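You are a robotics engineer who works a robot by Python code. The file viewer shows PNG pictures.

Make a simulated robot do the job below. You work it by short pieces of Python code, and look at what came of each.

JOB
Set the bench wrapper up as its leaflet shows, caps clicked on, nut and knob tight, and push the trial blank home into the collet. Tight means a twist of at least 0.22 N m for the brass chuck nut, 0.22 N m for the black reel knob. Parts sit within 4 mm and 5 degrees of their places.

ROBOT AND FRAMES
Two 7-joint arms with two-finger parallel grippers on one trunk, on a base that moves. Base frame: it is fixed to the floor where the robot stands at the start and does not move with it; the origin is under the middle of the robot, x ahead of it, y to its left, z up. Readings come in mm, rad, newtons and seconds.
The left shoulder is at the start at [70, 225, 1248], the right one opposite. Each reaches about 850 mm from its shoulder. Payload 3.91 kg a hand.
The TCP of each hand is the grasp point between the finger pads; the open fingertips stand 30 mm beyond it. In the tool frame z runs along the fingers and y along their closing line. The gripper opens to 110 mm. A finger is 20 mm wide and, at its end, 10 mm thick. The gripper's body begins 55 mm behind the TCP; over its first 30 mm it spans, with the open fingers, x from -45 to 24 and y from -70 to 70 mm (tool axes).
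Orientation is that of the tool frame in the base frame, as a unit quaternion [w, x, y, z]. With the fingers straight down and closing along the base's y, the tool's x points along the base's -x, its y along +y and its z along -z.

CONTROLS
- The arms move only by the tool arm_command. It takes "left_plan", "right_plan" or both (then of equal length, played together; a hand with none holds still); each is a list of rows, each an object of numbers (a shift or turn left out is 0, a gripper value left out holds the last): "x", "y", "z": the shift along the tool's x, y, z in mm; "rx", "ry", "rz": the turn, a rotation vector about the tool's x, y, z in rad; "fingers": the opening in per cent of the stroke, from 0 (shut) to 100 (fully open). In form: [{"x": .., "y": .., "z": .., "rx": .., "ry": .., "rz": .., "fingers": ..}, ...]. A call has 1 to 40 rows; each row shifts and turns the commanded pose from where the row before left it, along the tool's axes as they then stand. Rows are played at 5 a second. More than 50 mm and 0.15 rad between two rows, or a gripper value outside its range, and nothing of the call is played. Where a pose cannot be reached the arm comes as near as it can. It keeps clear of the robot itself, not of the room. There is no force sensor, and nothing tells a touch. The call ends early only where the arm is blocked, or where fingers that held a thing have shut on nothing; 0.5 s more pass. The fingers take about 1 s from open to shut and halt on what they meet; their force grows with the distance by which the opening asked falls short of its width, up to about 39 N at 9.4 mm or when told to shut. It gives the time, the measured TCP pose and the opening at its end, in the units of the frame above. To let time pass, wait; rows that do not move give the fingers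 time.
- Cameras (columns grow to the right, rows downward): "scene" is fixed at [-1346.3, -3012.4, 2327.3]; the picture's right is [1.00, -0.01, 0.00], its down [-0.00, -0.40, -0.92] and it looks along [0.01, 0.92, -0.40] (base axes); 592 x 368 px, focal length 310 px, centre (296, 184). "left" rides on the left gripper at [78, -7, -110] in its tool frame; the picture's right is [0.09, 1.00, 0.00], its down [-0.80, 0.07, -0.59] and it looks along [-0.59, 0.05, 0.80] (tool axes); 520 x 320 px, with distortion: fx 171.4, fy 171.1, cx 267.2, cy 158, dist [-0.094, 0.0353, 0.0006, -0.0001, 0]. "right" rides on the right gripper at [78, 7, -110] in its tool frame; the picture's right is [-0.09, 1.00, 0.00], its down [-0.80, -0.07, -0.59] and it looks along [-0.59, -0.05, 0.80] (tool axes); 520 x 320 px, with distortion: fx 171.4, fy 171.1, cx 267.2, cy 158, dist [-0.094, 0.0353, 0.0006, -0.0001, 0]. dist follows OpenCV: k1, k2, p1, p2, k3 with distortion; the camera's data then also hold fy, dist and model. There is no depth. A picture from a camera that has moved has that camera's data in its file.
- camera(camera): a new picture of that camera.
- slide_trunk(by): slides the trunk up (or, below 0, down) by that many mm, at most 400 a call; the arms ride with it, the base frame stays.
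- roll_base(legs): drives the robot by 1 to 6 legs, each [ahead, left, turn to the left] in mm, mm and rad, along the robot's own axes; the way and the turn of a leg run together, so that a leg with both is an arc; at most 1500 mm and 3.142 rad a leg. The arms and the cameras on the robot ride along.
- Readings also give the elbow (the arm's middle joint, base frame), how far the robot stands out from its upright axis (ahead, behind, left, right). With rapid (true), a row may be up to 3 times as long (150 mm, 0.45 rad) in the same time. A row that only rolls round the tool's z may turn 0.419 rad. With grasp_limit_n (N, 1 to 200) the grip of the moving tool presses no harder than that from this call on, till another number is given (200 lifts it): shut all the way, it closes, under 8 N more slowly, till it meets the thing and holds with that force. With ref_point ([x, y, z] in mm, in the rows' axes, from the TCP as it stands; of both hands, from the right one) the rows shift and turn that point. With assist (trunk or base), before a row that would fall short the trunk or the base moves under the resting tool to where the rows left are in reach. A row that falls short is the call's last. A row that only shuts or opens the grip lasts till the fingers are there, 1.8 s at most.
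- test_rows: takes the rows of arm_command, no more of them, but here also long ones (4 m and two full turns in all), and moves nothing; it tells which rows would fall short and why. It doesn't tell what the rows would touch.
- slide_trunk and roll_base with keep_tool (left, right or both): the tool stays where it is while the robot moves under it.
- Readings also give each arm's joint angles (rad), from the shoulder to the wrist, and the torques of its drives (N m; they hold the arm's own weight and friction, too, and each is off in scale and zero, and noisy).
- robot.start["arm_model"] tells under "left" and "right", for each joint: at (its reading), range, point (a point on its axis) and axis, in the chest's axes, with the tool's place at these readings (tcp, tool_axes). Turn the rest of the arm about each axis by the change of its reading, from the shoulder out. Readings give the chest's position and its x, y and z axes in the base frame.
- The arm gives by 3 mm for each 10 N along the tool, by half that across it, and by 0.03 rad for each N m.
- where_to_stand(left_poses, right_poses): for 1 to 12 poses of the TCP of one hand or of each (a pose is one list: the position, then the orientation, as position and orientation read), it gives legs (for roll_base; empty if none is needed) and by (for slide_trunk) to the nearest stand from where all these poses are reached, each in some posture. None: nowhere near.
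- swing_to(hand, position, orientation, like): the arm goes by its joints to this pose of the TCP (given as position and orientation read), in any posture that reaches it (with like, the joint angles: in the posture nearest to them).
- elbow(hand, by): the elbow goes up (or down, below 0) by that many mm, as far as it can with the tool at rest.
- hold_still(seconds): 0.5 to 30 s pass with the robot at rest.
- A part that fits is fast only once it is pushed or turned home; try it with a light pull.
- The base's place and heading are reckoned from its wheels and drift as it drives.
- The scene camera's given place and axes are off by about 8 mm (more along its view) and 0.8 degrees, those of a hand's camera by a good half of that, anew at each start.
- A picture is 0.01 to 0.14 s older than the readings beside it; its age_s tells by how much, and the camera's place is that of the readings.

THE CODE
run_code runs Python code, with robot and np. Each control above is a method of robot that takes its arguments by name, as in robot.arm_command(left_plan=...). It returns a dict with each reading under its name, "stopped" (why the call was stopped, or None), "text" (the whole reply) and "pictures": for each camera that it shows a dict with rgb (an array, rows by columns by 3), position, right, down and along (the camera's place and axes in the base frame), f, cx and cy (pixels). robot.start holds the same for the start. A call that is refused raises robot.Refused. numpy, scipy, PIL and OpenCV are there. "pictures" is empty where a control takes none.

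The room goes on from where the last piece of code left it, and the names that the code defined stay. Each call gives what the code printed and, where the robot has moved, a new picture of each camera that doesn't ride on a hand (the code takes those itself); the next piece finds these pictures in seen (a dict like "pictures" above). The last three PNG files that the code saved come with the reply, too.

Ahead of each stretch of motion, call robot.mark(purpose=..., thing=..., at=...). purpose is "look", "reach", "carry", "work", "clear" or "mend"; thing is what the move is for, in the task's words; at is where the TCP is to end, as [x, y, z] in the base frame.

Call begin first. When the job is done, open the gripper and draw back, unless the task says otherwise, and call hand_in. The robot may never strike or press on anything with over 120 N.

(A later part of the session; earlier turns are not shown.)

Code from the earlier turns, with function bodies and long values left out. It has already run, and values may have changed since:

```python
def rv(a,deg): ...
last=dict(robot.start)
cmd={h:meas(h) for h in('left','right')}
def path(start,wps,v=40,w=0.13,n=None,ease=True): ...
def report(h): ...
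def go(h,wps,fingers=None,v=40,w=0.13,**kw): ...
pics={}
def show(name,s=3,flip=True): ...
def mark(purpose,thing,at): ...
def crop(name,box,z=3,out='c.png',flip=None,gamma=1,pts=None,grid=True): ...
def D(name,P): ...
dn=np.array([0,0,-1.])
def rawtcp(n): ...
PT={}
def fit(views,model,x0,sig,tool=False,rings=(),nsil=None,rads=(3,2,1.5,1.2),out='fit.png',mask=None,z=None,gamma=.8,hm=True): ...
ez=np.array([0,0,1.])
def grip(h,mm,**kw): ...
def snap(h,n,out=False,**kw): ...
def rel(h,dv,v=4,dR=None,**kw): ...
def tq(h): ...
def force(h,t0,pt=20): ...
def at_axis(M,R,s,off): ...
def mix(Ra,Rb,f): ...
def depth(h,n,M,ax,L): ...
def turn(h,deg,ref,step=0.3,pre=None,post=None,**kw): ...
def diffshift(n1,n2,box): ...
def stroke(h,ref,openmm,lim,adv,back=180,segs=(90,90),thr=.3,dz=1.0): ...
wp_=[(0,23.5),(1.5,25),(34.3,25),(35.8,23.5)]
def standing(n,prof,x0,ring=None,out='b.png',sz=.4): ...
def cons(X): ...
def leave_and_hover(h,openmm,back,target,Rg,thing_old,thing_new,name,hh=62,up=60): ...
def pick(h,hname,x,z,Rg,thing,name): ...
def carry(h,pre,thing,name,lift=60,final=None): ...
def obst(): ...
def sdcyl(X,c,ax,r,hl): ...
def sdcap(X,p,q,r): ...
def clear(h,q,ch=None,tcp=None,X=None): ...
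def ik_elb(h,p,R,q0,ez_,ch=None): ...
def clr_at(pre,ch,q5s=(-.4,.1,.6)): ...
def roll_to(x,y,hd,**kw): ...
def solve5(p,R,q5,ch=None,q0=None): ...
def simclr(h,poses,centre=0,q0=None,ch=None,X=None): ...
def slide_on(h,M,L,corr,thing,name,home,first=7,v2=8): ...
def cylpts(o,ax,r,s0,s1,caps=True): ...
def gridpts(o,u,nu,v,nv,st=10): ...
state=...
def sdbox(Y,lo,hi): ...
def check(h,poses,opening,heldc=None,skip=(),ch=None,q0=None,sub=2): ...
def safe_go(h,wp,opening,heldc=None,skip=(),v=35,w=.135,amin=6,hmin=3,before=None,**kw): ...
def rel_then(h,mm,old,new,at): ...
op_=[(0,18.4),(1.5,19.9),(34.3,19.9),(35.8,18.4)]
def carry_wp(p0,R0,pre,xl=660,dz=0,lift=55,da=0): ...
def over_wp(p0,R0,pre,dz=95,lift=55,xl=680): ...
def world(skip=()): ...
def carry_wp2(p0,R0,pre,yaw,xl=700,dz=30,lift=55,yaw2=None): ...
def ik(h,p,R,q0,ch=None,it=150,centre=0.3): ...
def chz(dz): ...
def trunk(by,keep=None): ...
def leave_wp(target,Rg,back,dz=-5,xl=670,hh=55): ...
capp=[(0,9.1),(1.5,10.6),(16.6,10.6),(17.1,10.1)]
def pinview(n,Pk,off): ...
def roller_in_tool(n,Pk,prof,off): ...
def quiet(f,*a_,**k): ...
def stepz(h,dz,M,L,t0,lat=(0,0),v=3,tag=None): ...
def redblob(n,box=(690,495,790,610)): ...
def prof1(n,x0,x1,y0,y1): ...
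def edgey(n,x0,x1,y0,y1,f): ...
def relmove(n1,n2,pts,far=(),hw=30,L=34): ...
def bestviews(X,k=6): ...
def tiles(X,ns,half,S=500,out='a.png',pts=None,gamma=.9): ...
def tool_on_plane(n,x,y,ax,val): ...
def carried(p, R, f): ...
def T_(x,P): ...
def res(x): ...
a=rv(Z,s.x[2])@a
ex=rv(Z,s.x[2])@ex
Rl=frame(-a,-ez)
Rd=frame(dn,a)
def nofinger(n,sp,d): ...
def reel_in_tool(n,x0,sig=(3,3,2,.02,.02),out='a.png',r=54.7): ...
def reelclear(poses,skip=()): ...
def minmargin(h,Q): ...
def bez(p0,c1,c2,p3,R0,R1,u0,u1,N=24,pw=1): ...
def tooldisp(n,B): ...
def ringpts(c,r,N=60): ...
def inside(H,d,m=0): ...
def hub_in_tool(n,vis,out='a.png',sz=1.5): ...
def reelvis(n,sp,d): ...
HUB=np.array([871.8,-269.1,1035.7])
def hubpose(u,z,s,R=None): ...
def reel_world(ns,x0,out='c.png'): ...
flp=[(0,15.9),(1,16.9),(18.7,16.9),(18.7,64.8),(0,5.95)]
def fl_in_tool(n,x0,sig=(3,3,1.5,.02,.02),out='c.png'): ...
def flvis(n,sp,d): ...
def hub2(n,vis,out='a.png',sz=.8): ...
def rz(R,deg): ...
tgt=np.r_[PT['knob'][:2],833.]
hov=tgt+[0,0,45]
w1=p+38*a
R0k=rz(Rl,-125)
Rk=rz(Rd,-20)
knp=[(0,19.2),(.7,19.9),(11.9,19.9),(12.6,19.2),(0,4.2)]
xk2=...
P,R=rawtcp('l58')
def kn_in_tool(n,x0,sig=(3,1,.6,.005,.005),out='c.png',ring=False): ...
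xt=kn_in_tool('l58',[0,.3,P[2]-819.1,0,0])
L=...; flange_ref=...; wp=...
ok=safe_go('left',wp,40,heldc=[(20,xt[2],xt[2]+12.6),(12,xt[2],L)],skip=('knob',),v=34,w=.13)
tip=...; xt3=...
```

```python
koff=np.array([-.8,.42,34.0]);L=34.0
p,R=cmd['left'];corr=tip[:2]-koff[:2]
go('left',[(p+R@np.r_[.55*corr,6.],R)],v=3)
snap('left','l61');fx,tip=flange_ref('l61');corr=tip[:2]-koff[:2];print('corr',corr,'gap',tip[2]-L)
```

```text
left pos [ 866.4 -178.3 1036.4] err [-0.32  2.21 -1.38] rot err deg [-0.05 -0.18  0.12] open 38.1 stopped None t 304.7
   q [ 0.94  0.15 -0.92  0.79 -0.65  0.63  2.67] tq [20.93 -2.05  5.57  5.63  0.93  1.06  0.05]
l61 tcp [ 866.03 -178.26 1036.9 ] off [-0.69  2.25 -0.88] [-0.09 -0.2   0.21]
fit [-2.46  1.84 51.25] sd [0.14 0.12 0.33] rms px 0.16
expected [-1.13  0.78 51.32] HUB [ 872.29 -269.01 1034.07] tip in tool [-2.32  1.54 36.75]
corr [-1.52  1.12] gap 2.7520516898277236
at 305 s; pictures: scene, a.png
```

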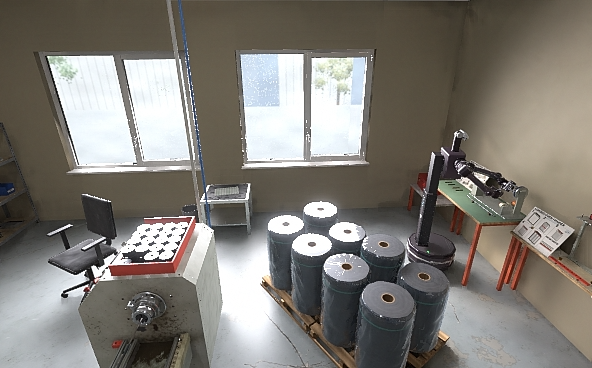

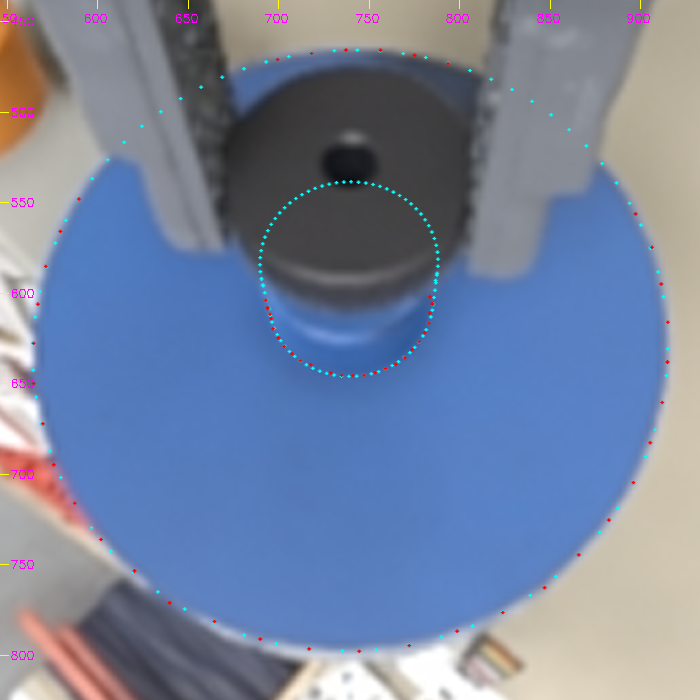

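```python
p,R=cmd['left'];t0=tq('left')
go('left',[(p+R@np.r_[.95*corr,1.2],R)],v=2)
snap('left','l62');fx,tip=flange_ref('l62',out=None);corr=tip[:2]-koff[:2];print('corr',corr,'gap',tip[2]-L)
if np.linalg.norm(corr)<1.3:
    mark('work','black reel knob',at_axis(HUB,R0k,-39.7,koff)[0])
    p,R=cmd['left'];t0=tq('left')
    go('left',[(p+R@np.r_[.5*corr,1],R),(p+R@np.r_[.5*corr,7.],R)],v=2.5);F=force('left',t0)
    snap('left','l63');fx,tip=flange_ref('l63');corr=tip[:2]-koff[:2];print('corr',corr,'to hub',fx[2]-L);depth('left','l63',HUB,-a,L)
```

```text
left pos [ 866.5 -180.9 1034.9] err [-0.86  0.78 -1.18] rot err deg [-0.18 -0.26  0.25] open 38.1 stopped None t 305.3
   q [ 0.94  0.14 -0.93  0.77 -0.65  0.64  2.67] tq [21.11 -1.91  5.78  5.82  1.08  0.96  0.04]
l62 tcp [ 866.78 -180.68 1034.78] off [-0.58  1.   -1.3 ] [-0.14 -0.25  0.25]
fit [-0.9   0.78 49.29] sd [0.16 0.13 0.34] rms px 0.19
expected [ 0.58 -0.56 48.86] HUB [ 872.28 -269.51 1033.76] tip in tool [-0.76  0.47 34.79]
corr [0.04 0.05] gap 0.7943143881130652
left pos [ 867.9 -188.4 1035.8] err [ 0.17  0.27 -0.27] rot err deg [ 0.03 -0.26  0.35] open 38.1 stopped None t 306.3
   q [ 0.96  0.12 -0.94  0.73 -0.65  0.65  2.67] tq [22.55 -2.67  6.23  6.24  1.45  1.18  0.  ]
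   force by hand (ex,a,z) [ 0.87 -1.31  1.55] dtq7 -0.04
l63 tcp [ 868.46 -187.89 1035.66] off [ 0.73  0.78 -0.41] [ 0.04 -0.26  0.28]
fit [-0.67  1.11 41.63] sd [0.14 0.13 0.31] rms px 0.17
expected [ 1.2   0.76 41.56] HUB [ 873.13 -269.09 1034.35] tip in tool [-0.56  0.83 27.13]
corr [0.24 0.41] to hub 7.63407282624496
   depth -47.3 cmd depth -46.5 axis in tool [1.36 0.85]
at 306 s; pictures: scene, a.png
```

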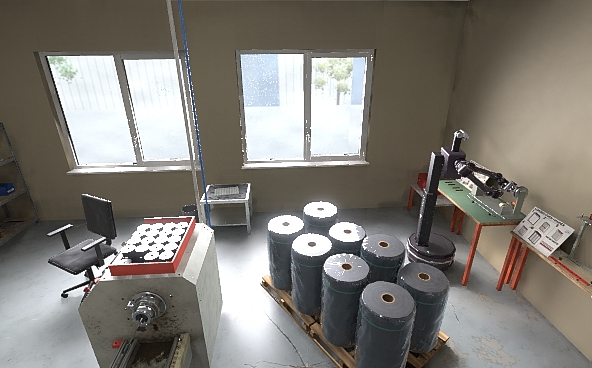

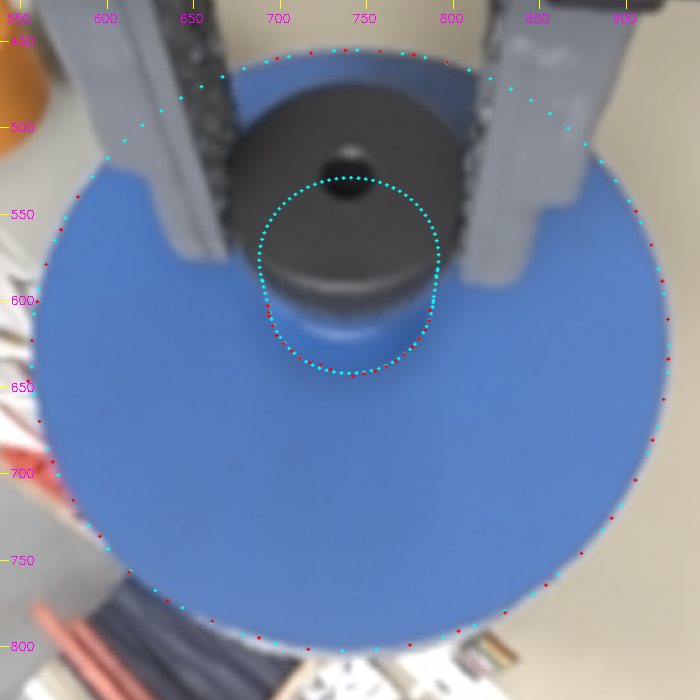

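```python
rel('left',-6.5*a-.3*ex-.6*ez,v=2.5);F=force('left',t0)
snap('left','l64');fx,tip=flange_ref('l64');corr=tip[:2]-koff[:2];print('corr',corr,'to hub',fx[2]-L);depth('left','l64',HUB,-a,L)
print(last["left joints allow a turn about the tool's z of"])
p,R=cmd['left'];poses=[(p,rz(R,d)) for d in np.arange(10,161,10)]
for n in(14,15,16):check('left',poses[:n],56,skip=('knob','p4','flange','reel','disc'),sub=1)
```

```text
left pos [ 866.4 -191.1 1034.1] err [-1.39  4.08 -1.37] rot err deg [-0.   -0.18  0.28] open 38.1 stopped None t 307.4
   q [ 0.96  0.1  -0.94  0.71 -0.64  0.65  2.67] tq [23.32 -4.49  6.39  6.64  1.71  1.24  0.05]
   force by hand (ex,a,z) [ 1.73 -4.49  2.18] dtq7 0.01
l64 tcp [ 866.73 -191.94 1034.29] off [-1.06  3.23 -1.18] [-0.02 -0.18  0.27]
fit [-0.68  0.34 38.35] sd [0.13 0.13 0.3 ] rms px 0.13
expected [ 0.33 -1.46 37.62] HUB [ 871.65 -269.83 1033.64] tip in tool [-0.56  0.05 23.85]
corr [ 0.24 -0.37] to hub 4.345519837107723
   depth -43.3 cmd depth -40.0 axis in tool [ 0.48 -1.34]
[6.283, -0.873]
  check: arm 49.0 @ 2 49.0 @ 2 of 14 {'finger': (52.6, 'post', 13), 'body': (32.5, 'wall', 8), 'cam': (50.4, 'wall', 13)} q end [ 1.13  0.16 -1.65  0.77  0.24  0.75  1.05] margin 0.46
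  check: arm 49.0 @ 2 49.0 @ 2 of 15 {'finger': (52.6, 'post', 14), 'body': (32.5, 'wall', 8), 'cam': (32.9, 'wall', 14)} q end [ 1.15  0.16 -1.7   0.76  0.3   0.74  0.93] margin 0.46
  check: arm 49.0 @ 2 49.0 @ 2 of 16 {'finger': (52.6, 'post', 15), 'body': (32.5, 'wall', 8), 'cam': (23.6, 'wall', 15)} q end [ 1.16  0.15 -1.75  0.75  0.36  0.73  0.82] margin 0.46
at 307 s; pictures: scene, a.png
```

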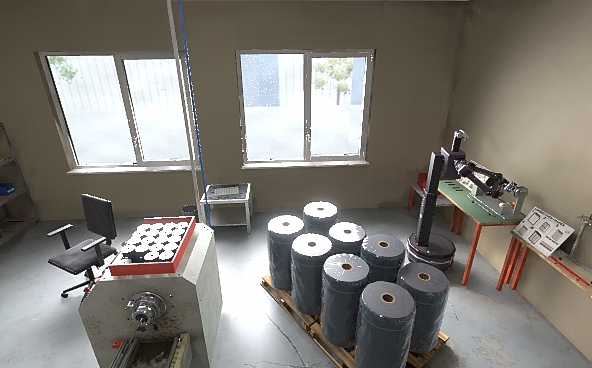

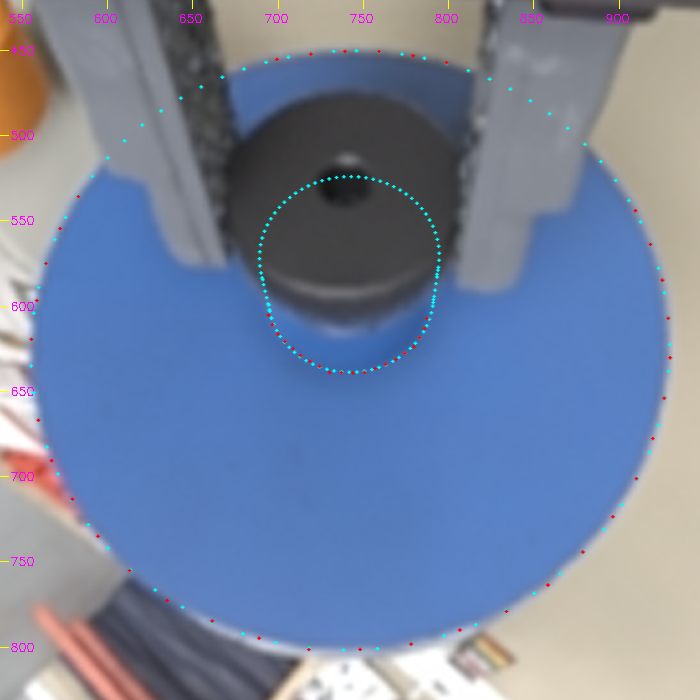

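```python
ref=[0,0,0]
turn('left',150,ref,pre=[{'z':1.5}]);F=force('left',t0)
snap('left','l65',out=True);fx,tip=flange_ref('l65');corr=tip[:2]-koff[:2];print('corr',corr,'to hub',fx[2]-L);depth('left','l65',HUB,-a,L)
print(diffshift('l64','l65',(715,505,765,550)))
```

```text
left pos [ 868.1 -192.2 1035.4] err [ 0.23  4.48 -0.07] rot err deg [-0.17  0.26  0.16] open 38.1 stopped None t 310.0
   q [ 1.15  0.19 -1.71  0.81  0.31  0.72  0.94] tq [22.34 -4.08  7.35  2.41  1.97 -0.38 -0.04]
   force by hand (ex,a,z) [ 7.12 -5.14  1.66] dtq7 -0.08
l65 tcp [ 868.27 -191.92 1035.5 ] off [0.39 4.76 0.03] [-0.14  0.22  0.18]
fit [ 0.07  0.3  37.88] sd [0.12 0.12 0.31] rms px 0.16
expected [-0.48 -0.78 37.55] HUB [ 873.04 -269.36 1035.66] tip in tool [-0.21  0.48 23.38]
corr [0.59 0.06] to hub 3.8829824571074596
   depth -43.3 cmd depth -38.5 axis in tool [-0.45 -0.94]
(array([ 2.44, -2.45], dtype=float32), 0.79)
at 310 s; pictures: scene, l65.png, a.png
```

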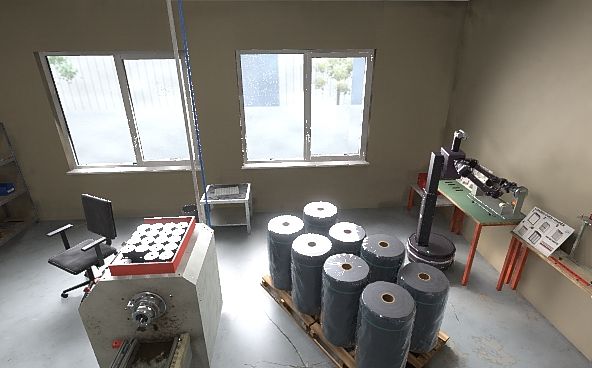

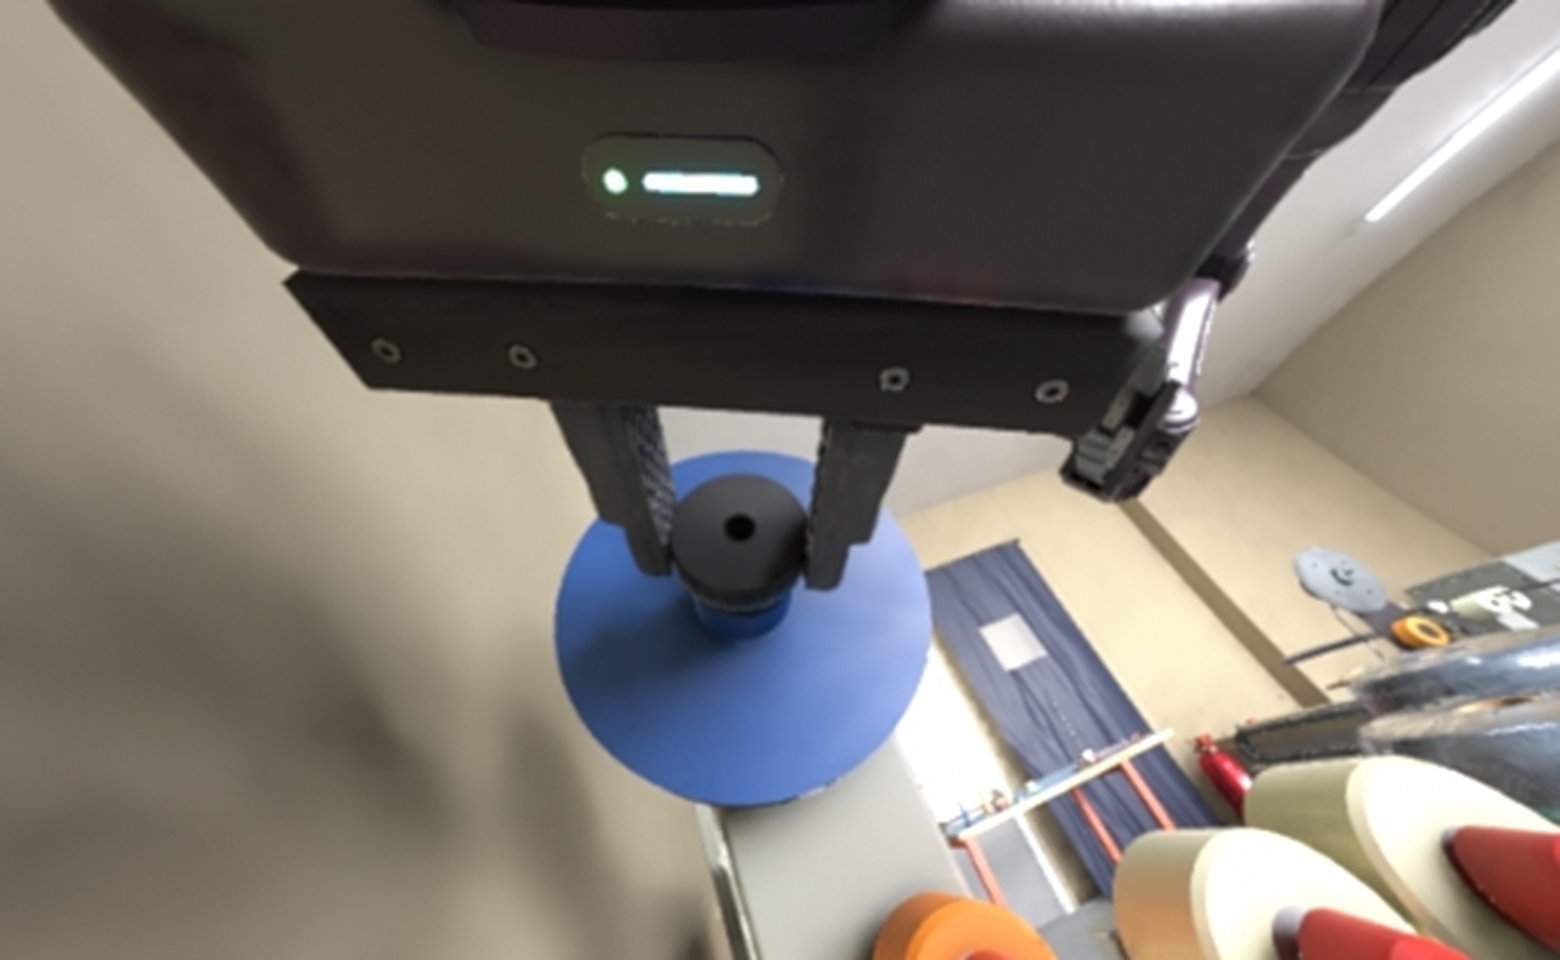

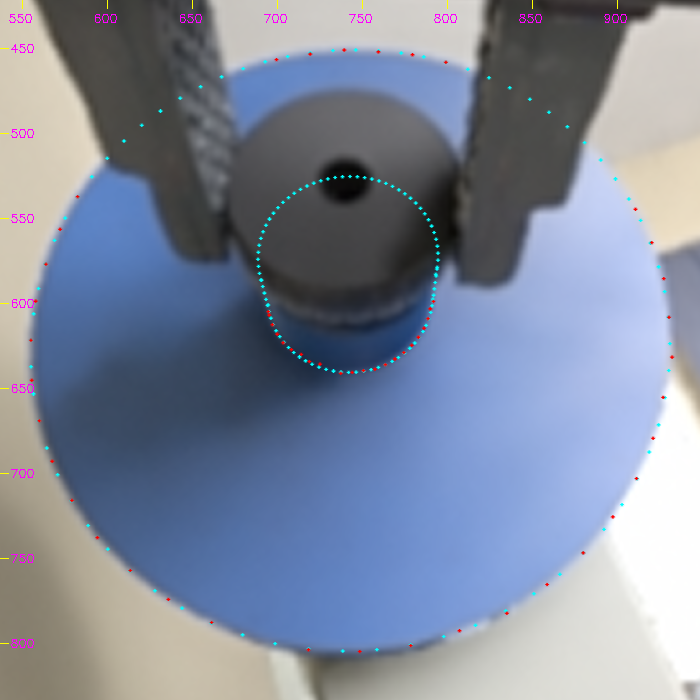

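```python
t1=tq('left');rel('left',8*a,v=4);force('left',t1)
snap('left','l66');fx,tip=flange_ref('l66',out=None);print('to hub',fx[2]-L);depth('left','l66',HUB,-a,L)
def kstate(n):
    quiet(snap,'left',n);global xt3
    P,R=pics[n]['est'];fx,tip=quiet(flange_ref,n,out=None)
    # knob on the axle's line: only its depth is free
    x=quiet(fit,[n],lambda x:(x[:3],[0,0,1],knp),[tip[0],tip[1],xt3[2]],[.3,.3,3],tool=True,nsil=4,out=None,rads=(2.5,2,1.5,1),mask=nofinger);xt3=np.r_[x,0,0]
    print(n,'TCP s %.1f'%((P-HUB)@a),'cmd s %.1f'%((cmd['left'][0]-HUB)@a),'flange',fx,'knob',x,'gap %.1f'%(fx[2]-x[2]-19.7),'tq7 %.2f'%tq('left')[6],'open',last['left_opening']);return fx[2]-x[2]-19.7
if fx[2]-L<5.2:
    stroke('left',ref,52,200,3.0,back=185,segs=(185,),thr=.2,dz=1.0);kstate('l67')
    print(last["left joints allow a turn about the tool's z of"])
```

```text
left pos [ 868.1 -192.2 1035.4] err [ 0.67 -3.51 -0.07] rot err deg [-0.1   0.22  0.11] open 38.1 stopped None t 310.7
   q [ 1.15  0.2  -1.71  0.82  0.31  0.72  0.94] tq [21.2   1.14  7.15  0.96  1.99  0.47 -0.05]
   force by hand (ex,a,z) [-3.82 12.85  1.05] dtq7 -0.01
l66 tcp [ 868.25 -191.94 1035.52] off [ 0.82 -3.25  0.05] [-0.1   0.18  0.17]
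fit [ 0.1   0.29 37.9 ] sd [0.12 0.11 0.3 ] rms px 0.17
expected [-0.48 -0.75 37.54] HUB [ 873.01 -269.39 1035.61] tip in tool [-0.18  0.47 23.4 ]
to hub 3.89533557009311
   depth -43.2 cmd depth -46.5 axis in tool [-0.48 -0.88]
left pos [ 868.3 -189.8 1035.3] err [ 0.71  1.88 -0.17] rot err deg [ 0.   -0.1  -0.24] open 52.1 stopped None t 313.7
   q [ 0.99 -0.03 -0.6   0.47 -0.99  0.51  2.89] tq [21.63 -1.66  3.1   6.88  0.33  1.13  0.02]
left pos [ 868.4 -189.  1034.3] err [ 0.81  2.68 -1.17] rot err deg [-0.    0.12 -0.24] open 38.3 stopped None t 314.9
   q [ 0.98 -0.02 -0.59  0.47 -1.    0.5   2.89] tq [22.47 -2.1   4.19  6.94  1.    1.2   0.04]
left pos [ 867.4 -191.8 1036. ] err [-0.25  0.88  0.53] rot err deg [ 0.08 -0.54  0.21] open 38.3 stopped None t 318.0
   q [ 1.07  0.2  -1.44  0.84 -0.04  0.74  0.61] tq [21.73 -2.82  7.65  3.57  1.97  0.85  0.  ]
l67 TCP s 78.0 cmd s 76.5 flange [ 0.36  0.39 39.01] knob [ 0.14  0.45 15.66] gap 3.6 tq7 0.00 open 38.3
[4.887, -3.491]
at 318 s; pictures: scene
```

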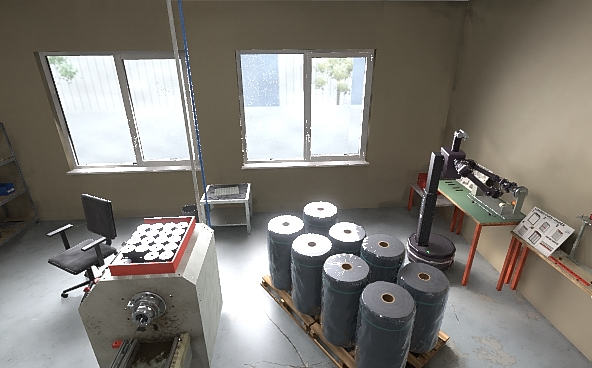

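```python
for i in range(3):
    tight=quiet(stroke,'left',ref,52,200,0.0,back=180,segs=(180,),thr=.17,dz=.8);gp=kstate('k%d'%i);print('   q',last['left_joint angles'])
    if tight or gp<1.2:break
show('k%d'%i)
```

```text
k0 TCP s 76.3 cmd s 75.7 flange [-0.99  0.18 36.77] knob [-1.04  0.36 13.97] gap 3.1 tq7 0.00 open 38.1
   q [1.065, 0.209, -1.412, 0.853, -0.065, 0.723, 0.586]
k1 TCP s 75.3 cmd s 74.9 flange [-1.66  0.2  35.95] knob [-1.67  0.31 13.81] gap 2.4 tq7 -0.02 open 38.3
   q [1.07, 0.209, -1.429, 0.855, -0.045, 0.721, 0.602]
k2 TCP s 76.0 cmd s 74.1 flange [-1.34  0.21 36.06] knob [-1.27  0.36 14.25] gap 2.1 tq7 -0.05 open 38.3
   q [1.065, 0.206, -1.412, 0.848, -0.065, 0.723, 0.586]
at 341 s; pictures: scene, k2.png
```

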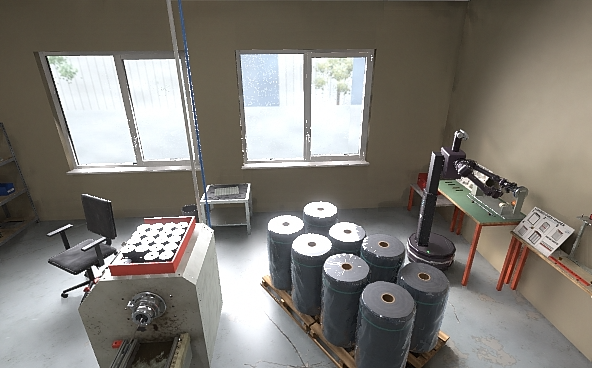

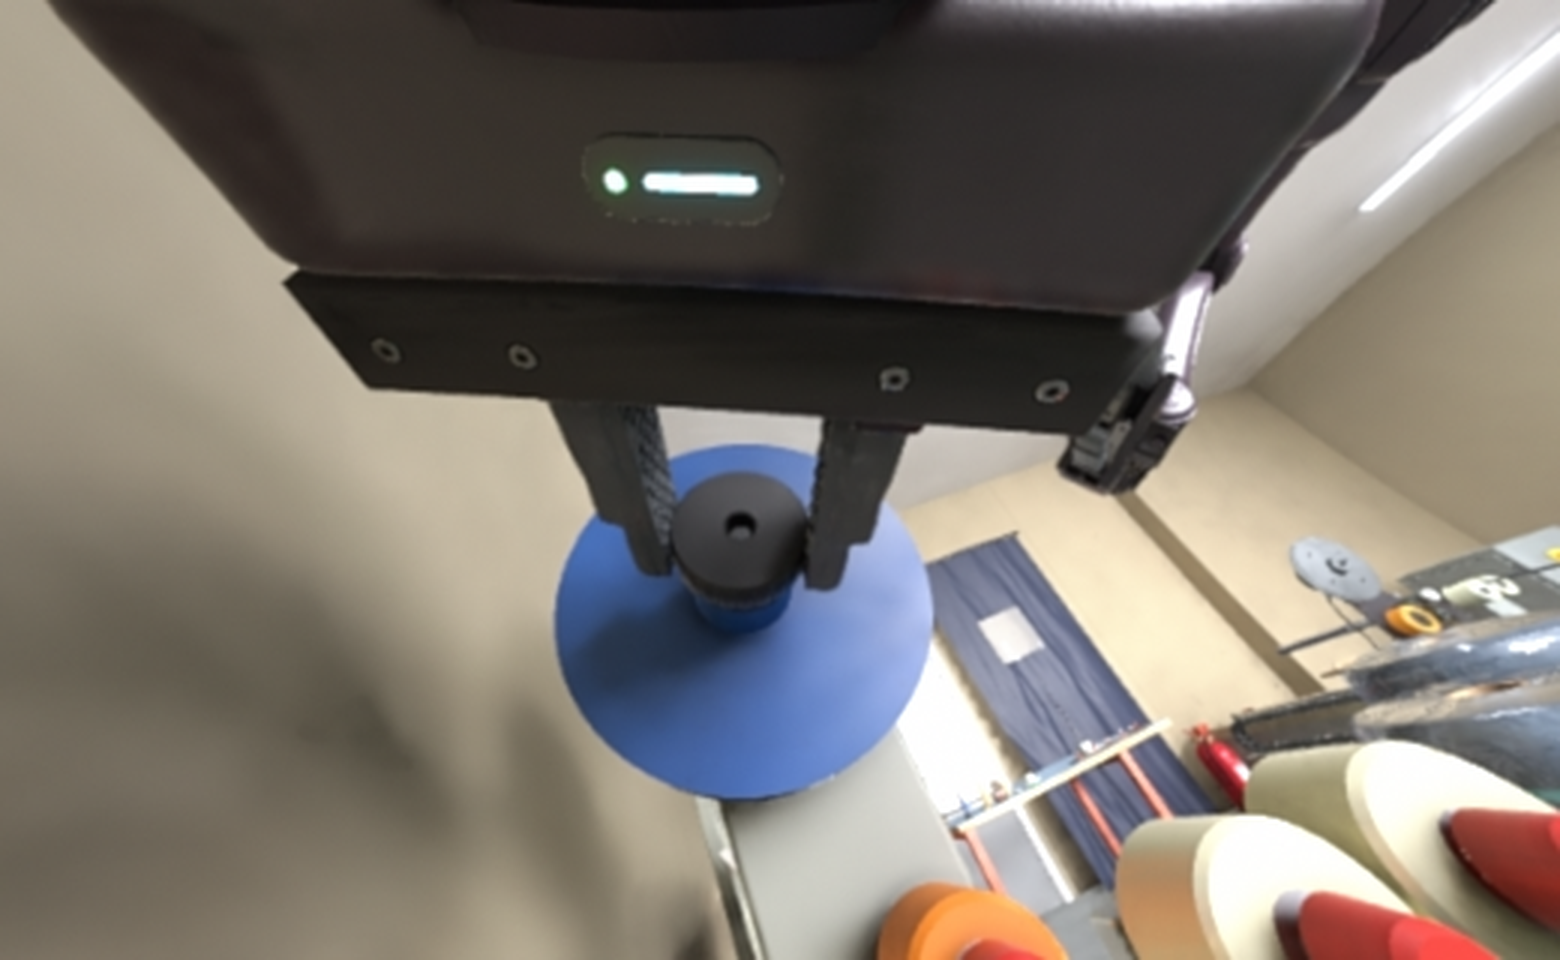

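```python
def roll_now(h='left',R0=None):
    R=cmd[h][1];R0=Rl if R0 is None else R0;x=R0.T@R[:,0];return np.degrees(np.arctan2(x[1],x[0]))
for i in range(3,7):
    tight=quiet(stroke,'left',ref,52,200,0.0,back=180,segs=(90,90),thr=.15,dz=.3);gp=kstate('k%d'%i);print('   roll %.0f'%roll_now(),'tq',last['left_joint torques'])
    if tight:break
show('k%d'%i);report('left')
```

```text
k3 TCP s 73.7 cmd s 73.5 flange [-0.77  0.24 34.6 ] knob [-0.83  0.38 13.63] gap 1.3 tq7 0.03 open 38.3
   roll 25 tq [25.05, -2.32, 9.39, 5.4, 2.95, 1.58, 0.03]
k4 TCP s 73.8 cmd s 72.9 flange [-2.24  0.26 34.18] knob [-2.27  0.41 13.93] gap 0.6 tq7 0.04 open 38.3
   roll 25 tq [26.77, -4.56, 10.33, 6.02, 3.42, 2.22, 0.04]
k5 TCP s 72.7 cmd s 72.3 flange [-0.87  0.23 33.45] knob [-1.05  0.38 13.89] gap -0.1 tq7 -0.06 open 38.2
   roll 25 tq [22.15, -3.37, 8.38, 4.67, 2.51, 1.62, -0.06]
k6 TCP s 72.6 cmd s 72.0 flange [-1.47  0.82 33.21] knob [-2.19  0.53 15.01] gap -1.5 tq7 -0.41 open 38.0
   roll -65 tq [23.18, -1.3, 6.38, 6.58, 1.73, 1.41, -0.41]
left pos [ 867.3 -196.3 1035.5] err [-0.6   0.87  0.03] rot err deg [-0.06  0.42  0.01] open 38.0 stopped None t 373.2
   q [ 0.97  0.11 -0.98  0.73 -0.59  0.67  1.68] tq [23.18 -1.3   6.38  6.58  1.73  1.41 -0.41]
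at 373 s; pictures: scene, k6.png
```

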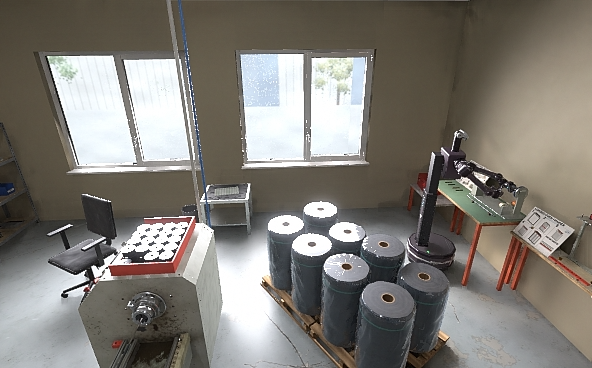

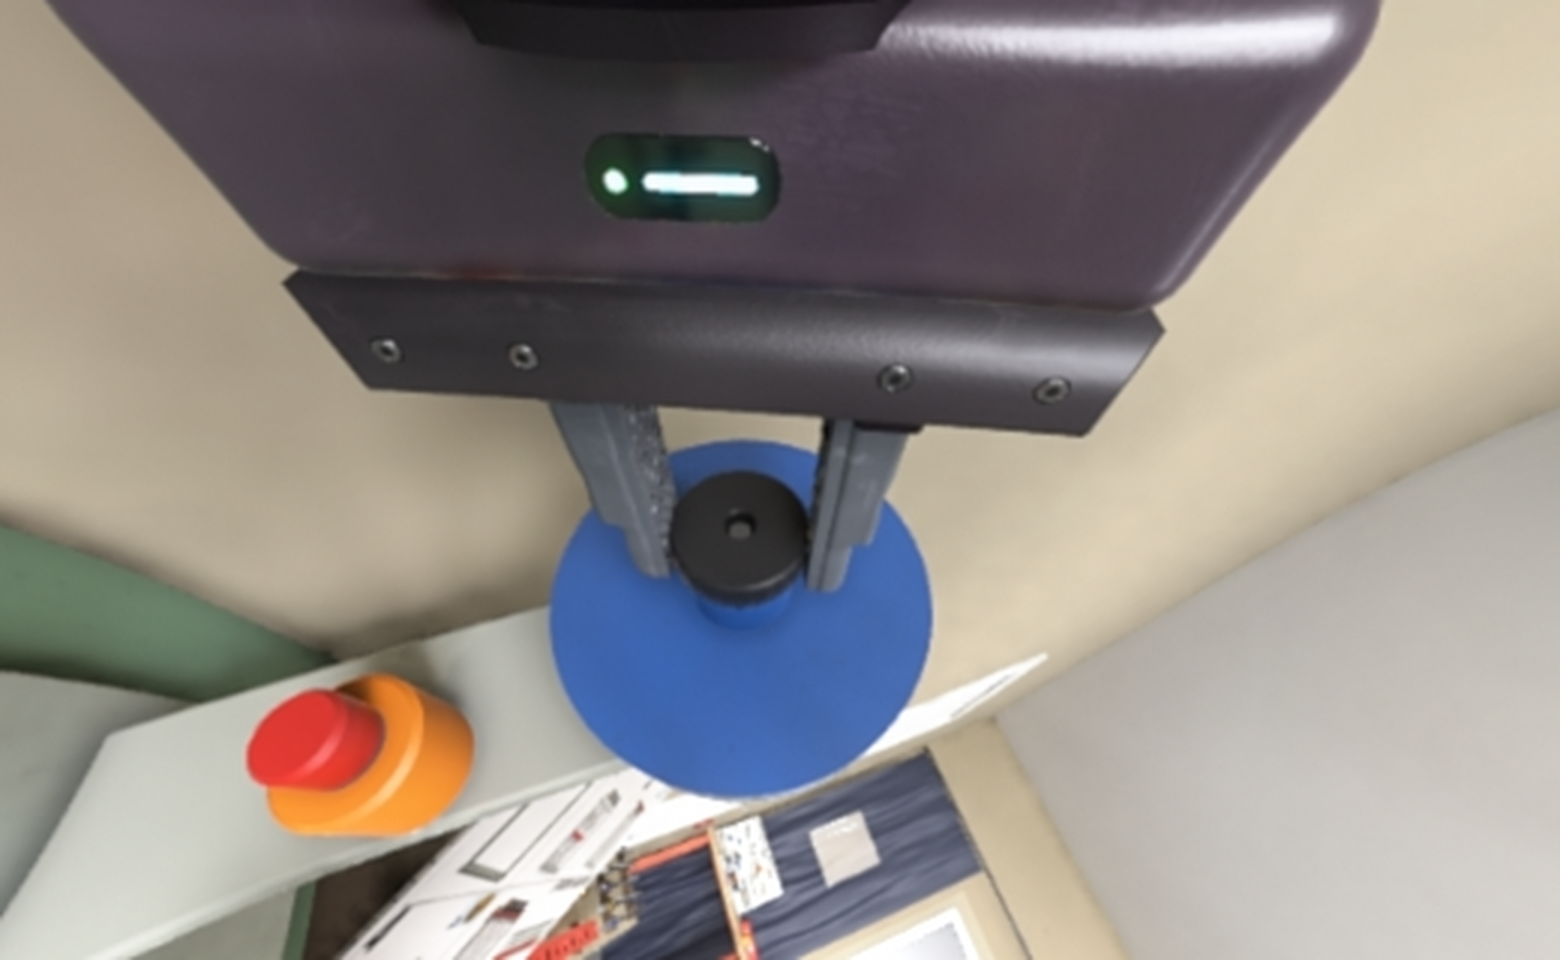

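```python
state['knob']='on'
def capgap(n,k,prof,out=None):
    Pk=PT[k]
    def model(x):
        g=x[3];return (Pk+x[0]*ex+x[1]*ez+x[2]*a,-a,capp+[(17.11,3),(g-.01,3)]+[(g+s_,r_) for s_,r_ in prof])
    x=quiet(fit,[n],model,[0,0,5.3,20],[3,3,1,3],rads=(3,2,1.5,1),out=None,mask=nofinger)
    o=Pk+x[0]*ex+x[1]*ez+x[2]*a
    caphull=D(n,cylpts(o,-a,11,0,17,False))
    xr_=quiet(fit,[n],lambda y:(o-x[3]*a+y[0]*ex+y[1]*ez,-a,prof),[0,0],[2,2],rads=(2,1.5,1),out=None,mask=lambda n,sp,d:nofinger(n,sp,d)&~inside(caphull,d,-4))
    o2=o-x[3]*a+xr_[0]*ex+(xr_[1]+.3)*ez
    xc_=quiet(fit,[n],lambda y:(o2+y[0]*a+y[1]*ex+y[2]*ez,-a,capp),[x[3],0,0],[3,.02,.02],rads=(2,1.5,1),out=out,mask=nofinger)
    return round(float(x[3]),2),np.round(xc_,2)
for n in('l60','l61','l63','l64'):
    print(n,[(k,capgap(n,k,pf,out=o_ if n=='l64' else None)) for k,pf,o_ in(('p1',wp_,'a.png'),('p2',wp_,'b.png'),('p3',op_,'c.png'))])
print('k6',capgap('k6','p3',op_))
```

```text
l60 [('p1', (19.68, array([19.75, -0.  ,  0.  ]))), ('p2', (22.77, array([23.19, -0.  , -0.  ]))), ('p3', (19.01, array([17.08, -0.01, -0.  ])))]
l61 [('p1', (19.65, array([19.68, -0.  ,  0.  ]))), ('p2', (22.77, array([23.23, -0.  , -0.  ]))), ('p3', (22.72, array([20.58, -0.  , -0.  ])))]
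l63 [('p1', (19.51, array([19.34, -0.  ,  0.  ]))), ('p2', (22.71, array([23.16, -0.01,  0.  ]))), ('p3', (23.0, array([20.41, -0.  , -0.  ])))]
l64 [('p1', (19.25, array([19.19,  0.  , -0.  ]))), ('p2', (22.73, array([23.18, -0.02,  0.  ]))), ('p3', (22.99, array([20.2, -0. , -0. ])))]
k6 (19.25, array([19.63, -0.01, -0.  ]))
at 373 s; pictures: a.png, b.png, c.png
```

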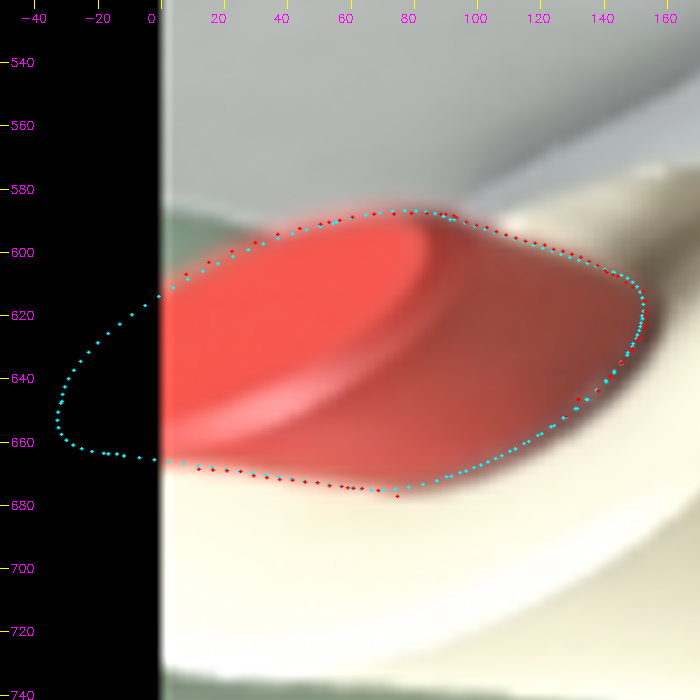

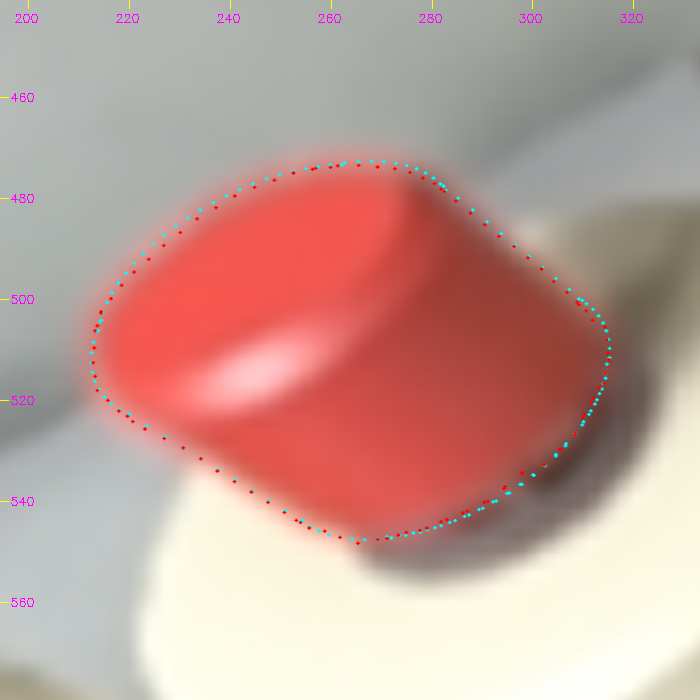

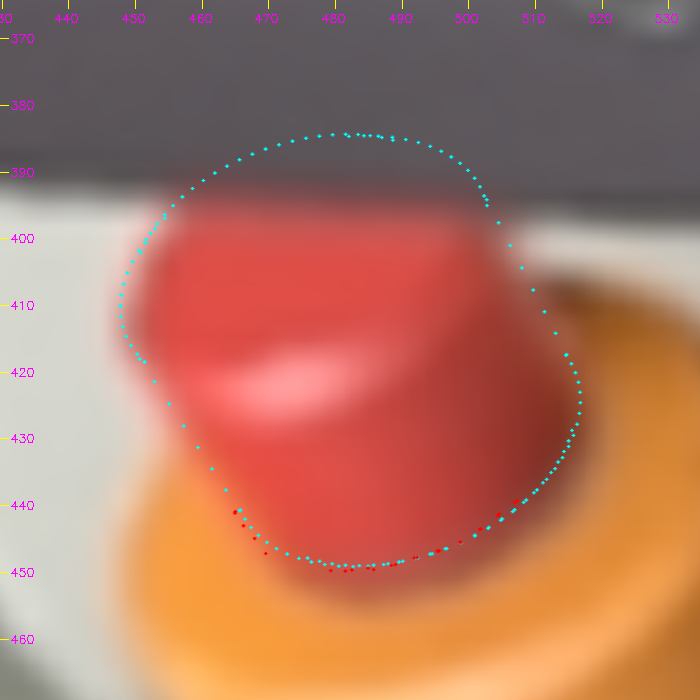

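```python
def capworld(n,k,s0):
    x=quiet(fit,[n],lambda y:(PT[k]+y[0]*a+y[1]*ex+y[2]*ez,-a,capp),[s0,0,0],[3,.7,.7],rads=(3,2,1.5,1),out=None,mask=nofinger);return np.round(x,1)
for n in('l60','l61','l64'):print(n,[(k,capworld(n,k,s0)) for k,s0 in(('p1',5),('p2',8.5),('p3',5))])
print('k6',capworld('k6','p3',5), PT['p2'])
p,R=cmd['left']
for tilt in(0,10,20,30):
  for roll in(-90,-120):
    Rp=rv(ex,tilt)@rz(Rl,roll)
    if Rp[2,2]>1e-6:Rp=rv(ex,-tilt)@rz(Rl,roll)
    up=ez-Rp[:,2]*Rp[2,2];up/=np.linalg.norm(up);cpt=Rp[:,2]*30+(7*up if tilt else 0)
    pre=(PT['p2']+17*a-cpt,Rp);end=(PT['p2']+5*a-cpt,Rp)
    wp=[(p+22*a,R)]+bez(p+22*a,p+45*a-10*ex,pre[0]+20*a+20*ez,pre[0],R,Rp,0,.9,N=12)
    poses=path(cmd['left'],wp+[end],25,.1);print(tilt,roll,len(poses));check('left',poses[2:-2],20,q0=last['left_joint angles'])
```

```text
l60 [('p1', array([11.2,  5.7,  7.6])), ('p2', array([ 7.9,  1.5, -1.7])), ('p3', array([3.9, 1.2, 0.6]))]
l61 [('p1', array([9. , 4.4, 6. ])), ('p2', array([ 7.6,  1.1, -2. ])), ('p3', array([2.7, 0.9, 0.1]))]
l64 [('p1', array([4.3, 1.1, 0.3])), ('p2', array([ 6.4,  0.2, -2.2])), ('p3', array([ 1.9, -0.1,  0. ]))]
k6 [ 8.9 -0.6  4.2] [ 774.84 -227.53  898.12]
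0 -90 10
  check: arm -20.0 @ 11 -20.0 @ 11 of 12 {'finger': (17.5, 'knob', 1), 'body': (48.6, 'plate', 11), 'cam': (74.7, 'plate', 11)} q end [ 0.66  0.15 -0.9   0.83 -0.64  0.64  1.8 ] margin 0.55
0 -120 13
  check: arm -21.0 @ 17 -21.0 @ 17 of 18 {'finger': (12.5, 'knob', 1), 'body': (32.1, 'plate', 17), 'cam': (86.5, 'plate', 17)} q end [ 0.65  0.09 -0.77  0.76 -0.78  0.6   2.15] margin 0.50
10 -90 10
  check: arm -2.0 @ 11 -2.0 @ 11 of 12 {'finger': (16.5, 'knob', 0), 'body': (56.8, 'plate', 11), 'cam': (88.3, 'plate', 11)} q end [ 0.67  0.2  -0.9   0.96 -0.66  0.43  1.86] margin 0.60
10 -120 13
  check: arm -5.0 @ 17 -5.0 @ 17 of 18 {'finger': (12.0, 'knob', 1), 'body': (40.4, 'plate', 17), 'cam': (98.2, 'head', 13)} q end [ 0.62  0.14 -0.76  0.92 -0.78  0.36  2.23] margin 0.54
20 -90 10
  check: arm 27.0 @ 11 27.0 @ 11 of 12 {'finger': (14.9, 'knob', 0), 'body': (63.6, 'wall', 1), 'cam': (95.6, 'head', 7)} q end [ 0.69  0.23 -0.91  1.07 -0.7   0.23  1.94] margin 0.63
20 -120 13
  check: arm 23.0 @ 17 23.0 @ 17 of 18 {'finger': (11.5, 'knob', 0), 'body': (57.1, 'wall', 1), 'cam': (102.7, 'head', 13)} q end [ 0.64  0.18 -0.77  1.05 -0.8   0.15  2.33] margin 0.57
30 -90 10
  check: arm 56.0 @ 9 56.0 @ 9 of 12 {'finger': (13.2, 'knob', 0), 'body': (61.3, 'wall', 0), 'cam': (101.3, 'head', 4)} q end [ 0.75  0.24 -0.94  1.14 -0.76  0.06  2.03] margin 0.63
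30 -120 14
  check: arm 50.0 @ 19 49.0 @ 18 of 20 {'finger': (10.4, 'knob', 1), 'body': (55.5, 'wall', 1), 'cam': (113.4, 'head', 2)} q end [ 0.68  0.18 -0.8   1.11 -0.84 -0.05  2.43] margin 0.57
at 373 s; pictures: none, as the robot has not moved
```

```python
tilt=25;Rp=rv(ex,tilt)@rz(Rl,-90)
if Rp[2,2]>0:Rp=rv(ex,-tilt)@rz(Rl,-90)
up=ez-Rp[:,2]*Rp[2,2];up/=np.linalg.norm(up);cpt=Rp[:,2]*30+7.5*up
P2=PT['p2']+.8*ex-.5*ez
pre=(P2+15*a-cpt,Rp);end=(P2+5*a-cpt,Rp)
wp=[(p+24*a,R)]+bez(p+24*a,p+45*a-10*ex,pre[0]+20*a+20*ez,pre[0],R,Rp,0,.9,N=12)
def b_():
    mark('clear','black reel knob',p+24*a);grip('left',52,grasp_limit_n=200);mark('mend','second red cap',end[0])
ok=safe_go('left',wp,52,skip=('knob','flange'),v=20,w=.08,before=b_,fingers={3:0})
if ok:
    snap('left','l68',out=True);print(capgap('l68','p2',wp_),capgap('l68','p1',wp_));print(capworld('l68','p2',8.5),capworld('l68','p1',5))
    snap('right','r51');crop('r51',(440,480,700,690),4,'b.png',gamma=.8)
```

```text
check: arm 36.0 @ 23 36.0 @ 23 of 24 {'finger': (5.7, 'cp2', 23), 'body': (40.0, 'wall', 1), 'cam': (98.7, 'head', 13)} q end [ 0.73  0.2  -0.97  1.05 -0.72  0.13  2.01] margin 0.50
left pos [ 866.9 -196.8 1035.4] err [-1.    0.37 -0.07] rot err deg [-0.05 -0.09  0.02] open 52.3 stopped None t 374.8
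   q [ 0.97  0.1  -0.98  0.72 -0.59  0.67  1.67] tq [21.17 -2.23  5.45  5.37  1.09  0.89  0.02]
left pos [ 772.3 -182.   903.7] err [-0.8  0.2  0.2] rot err deg [0.   0.03 0.03] open 0.1 stopped None t 378.2
   q [ 0.73  0.21 -0.98  1.07 -0.7   0.13  2.03] tq [17.7  -2.55  5.76  5.82  0.81  0.89  0.02]
l68 tcp [ 772.41 -181.92  903.4 ] off [-0.69  0.28 -0.11] [ 0.07 -0.01  0.01]
(21.91, array([22.93, -0.  , -0.  ])) (21.59, array([19.24, -0.01,  0.  ]))
[ 4.6 -0.3  0.1] [4.7 0.5 0.1]
r51 tcp [ 546.19 -367.59 1124.63] off [-0.21  1.81  0.23] [0.04 0.11 0.08]
at 378 s; pictures: scene, l68.png, b.png
```

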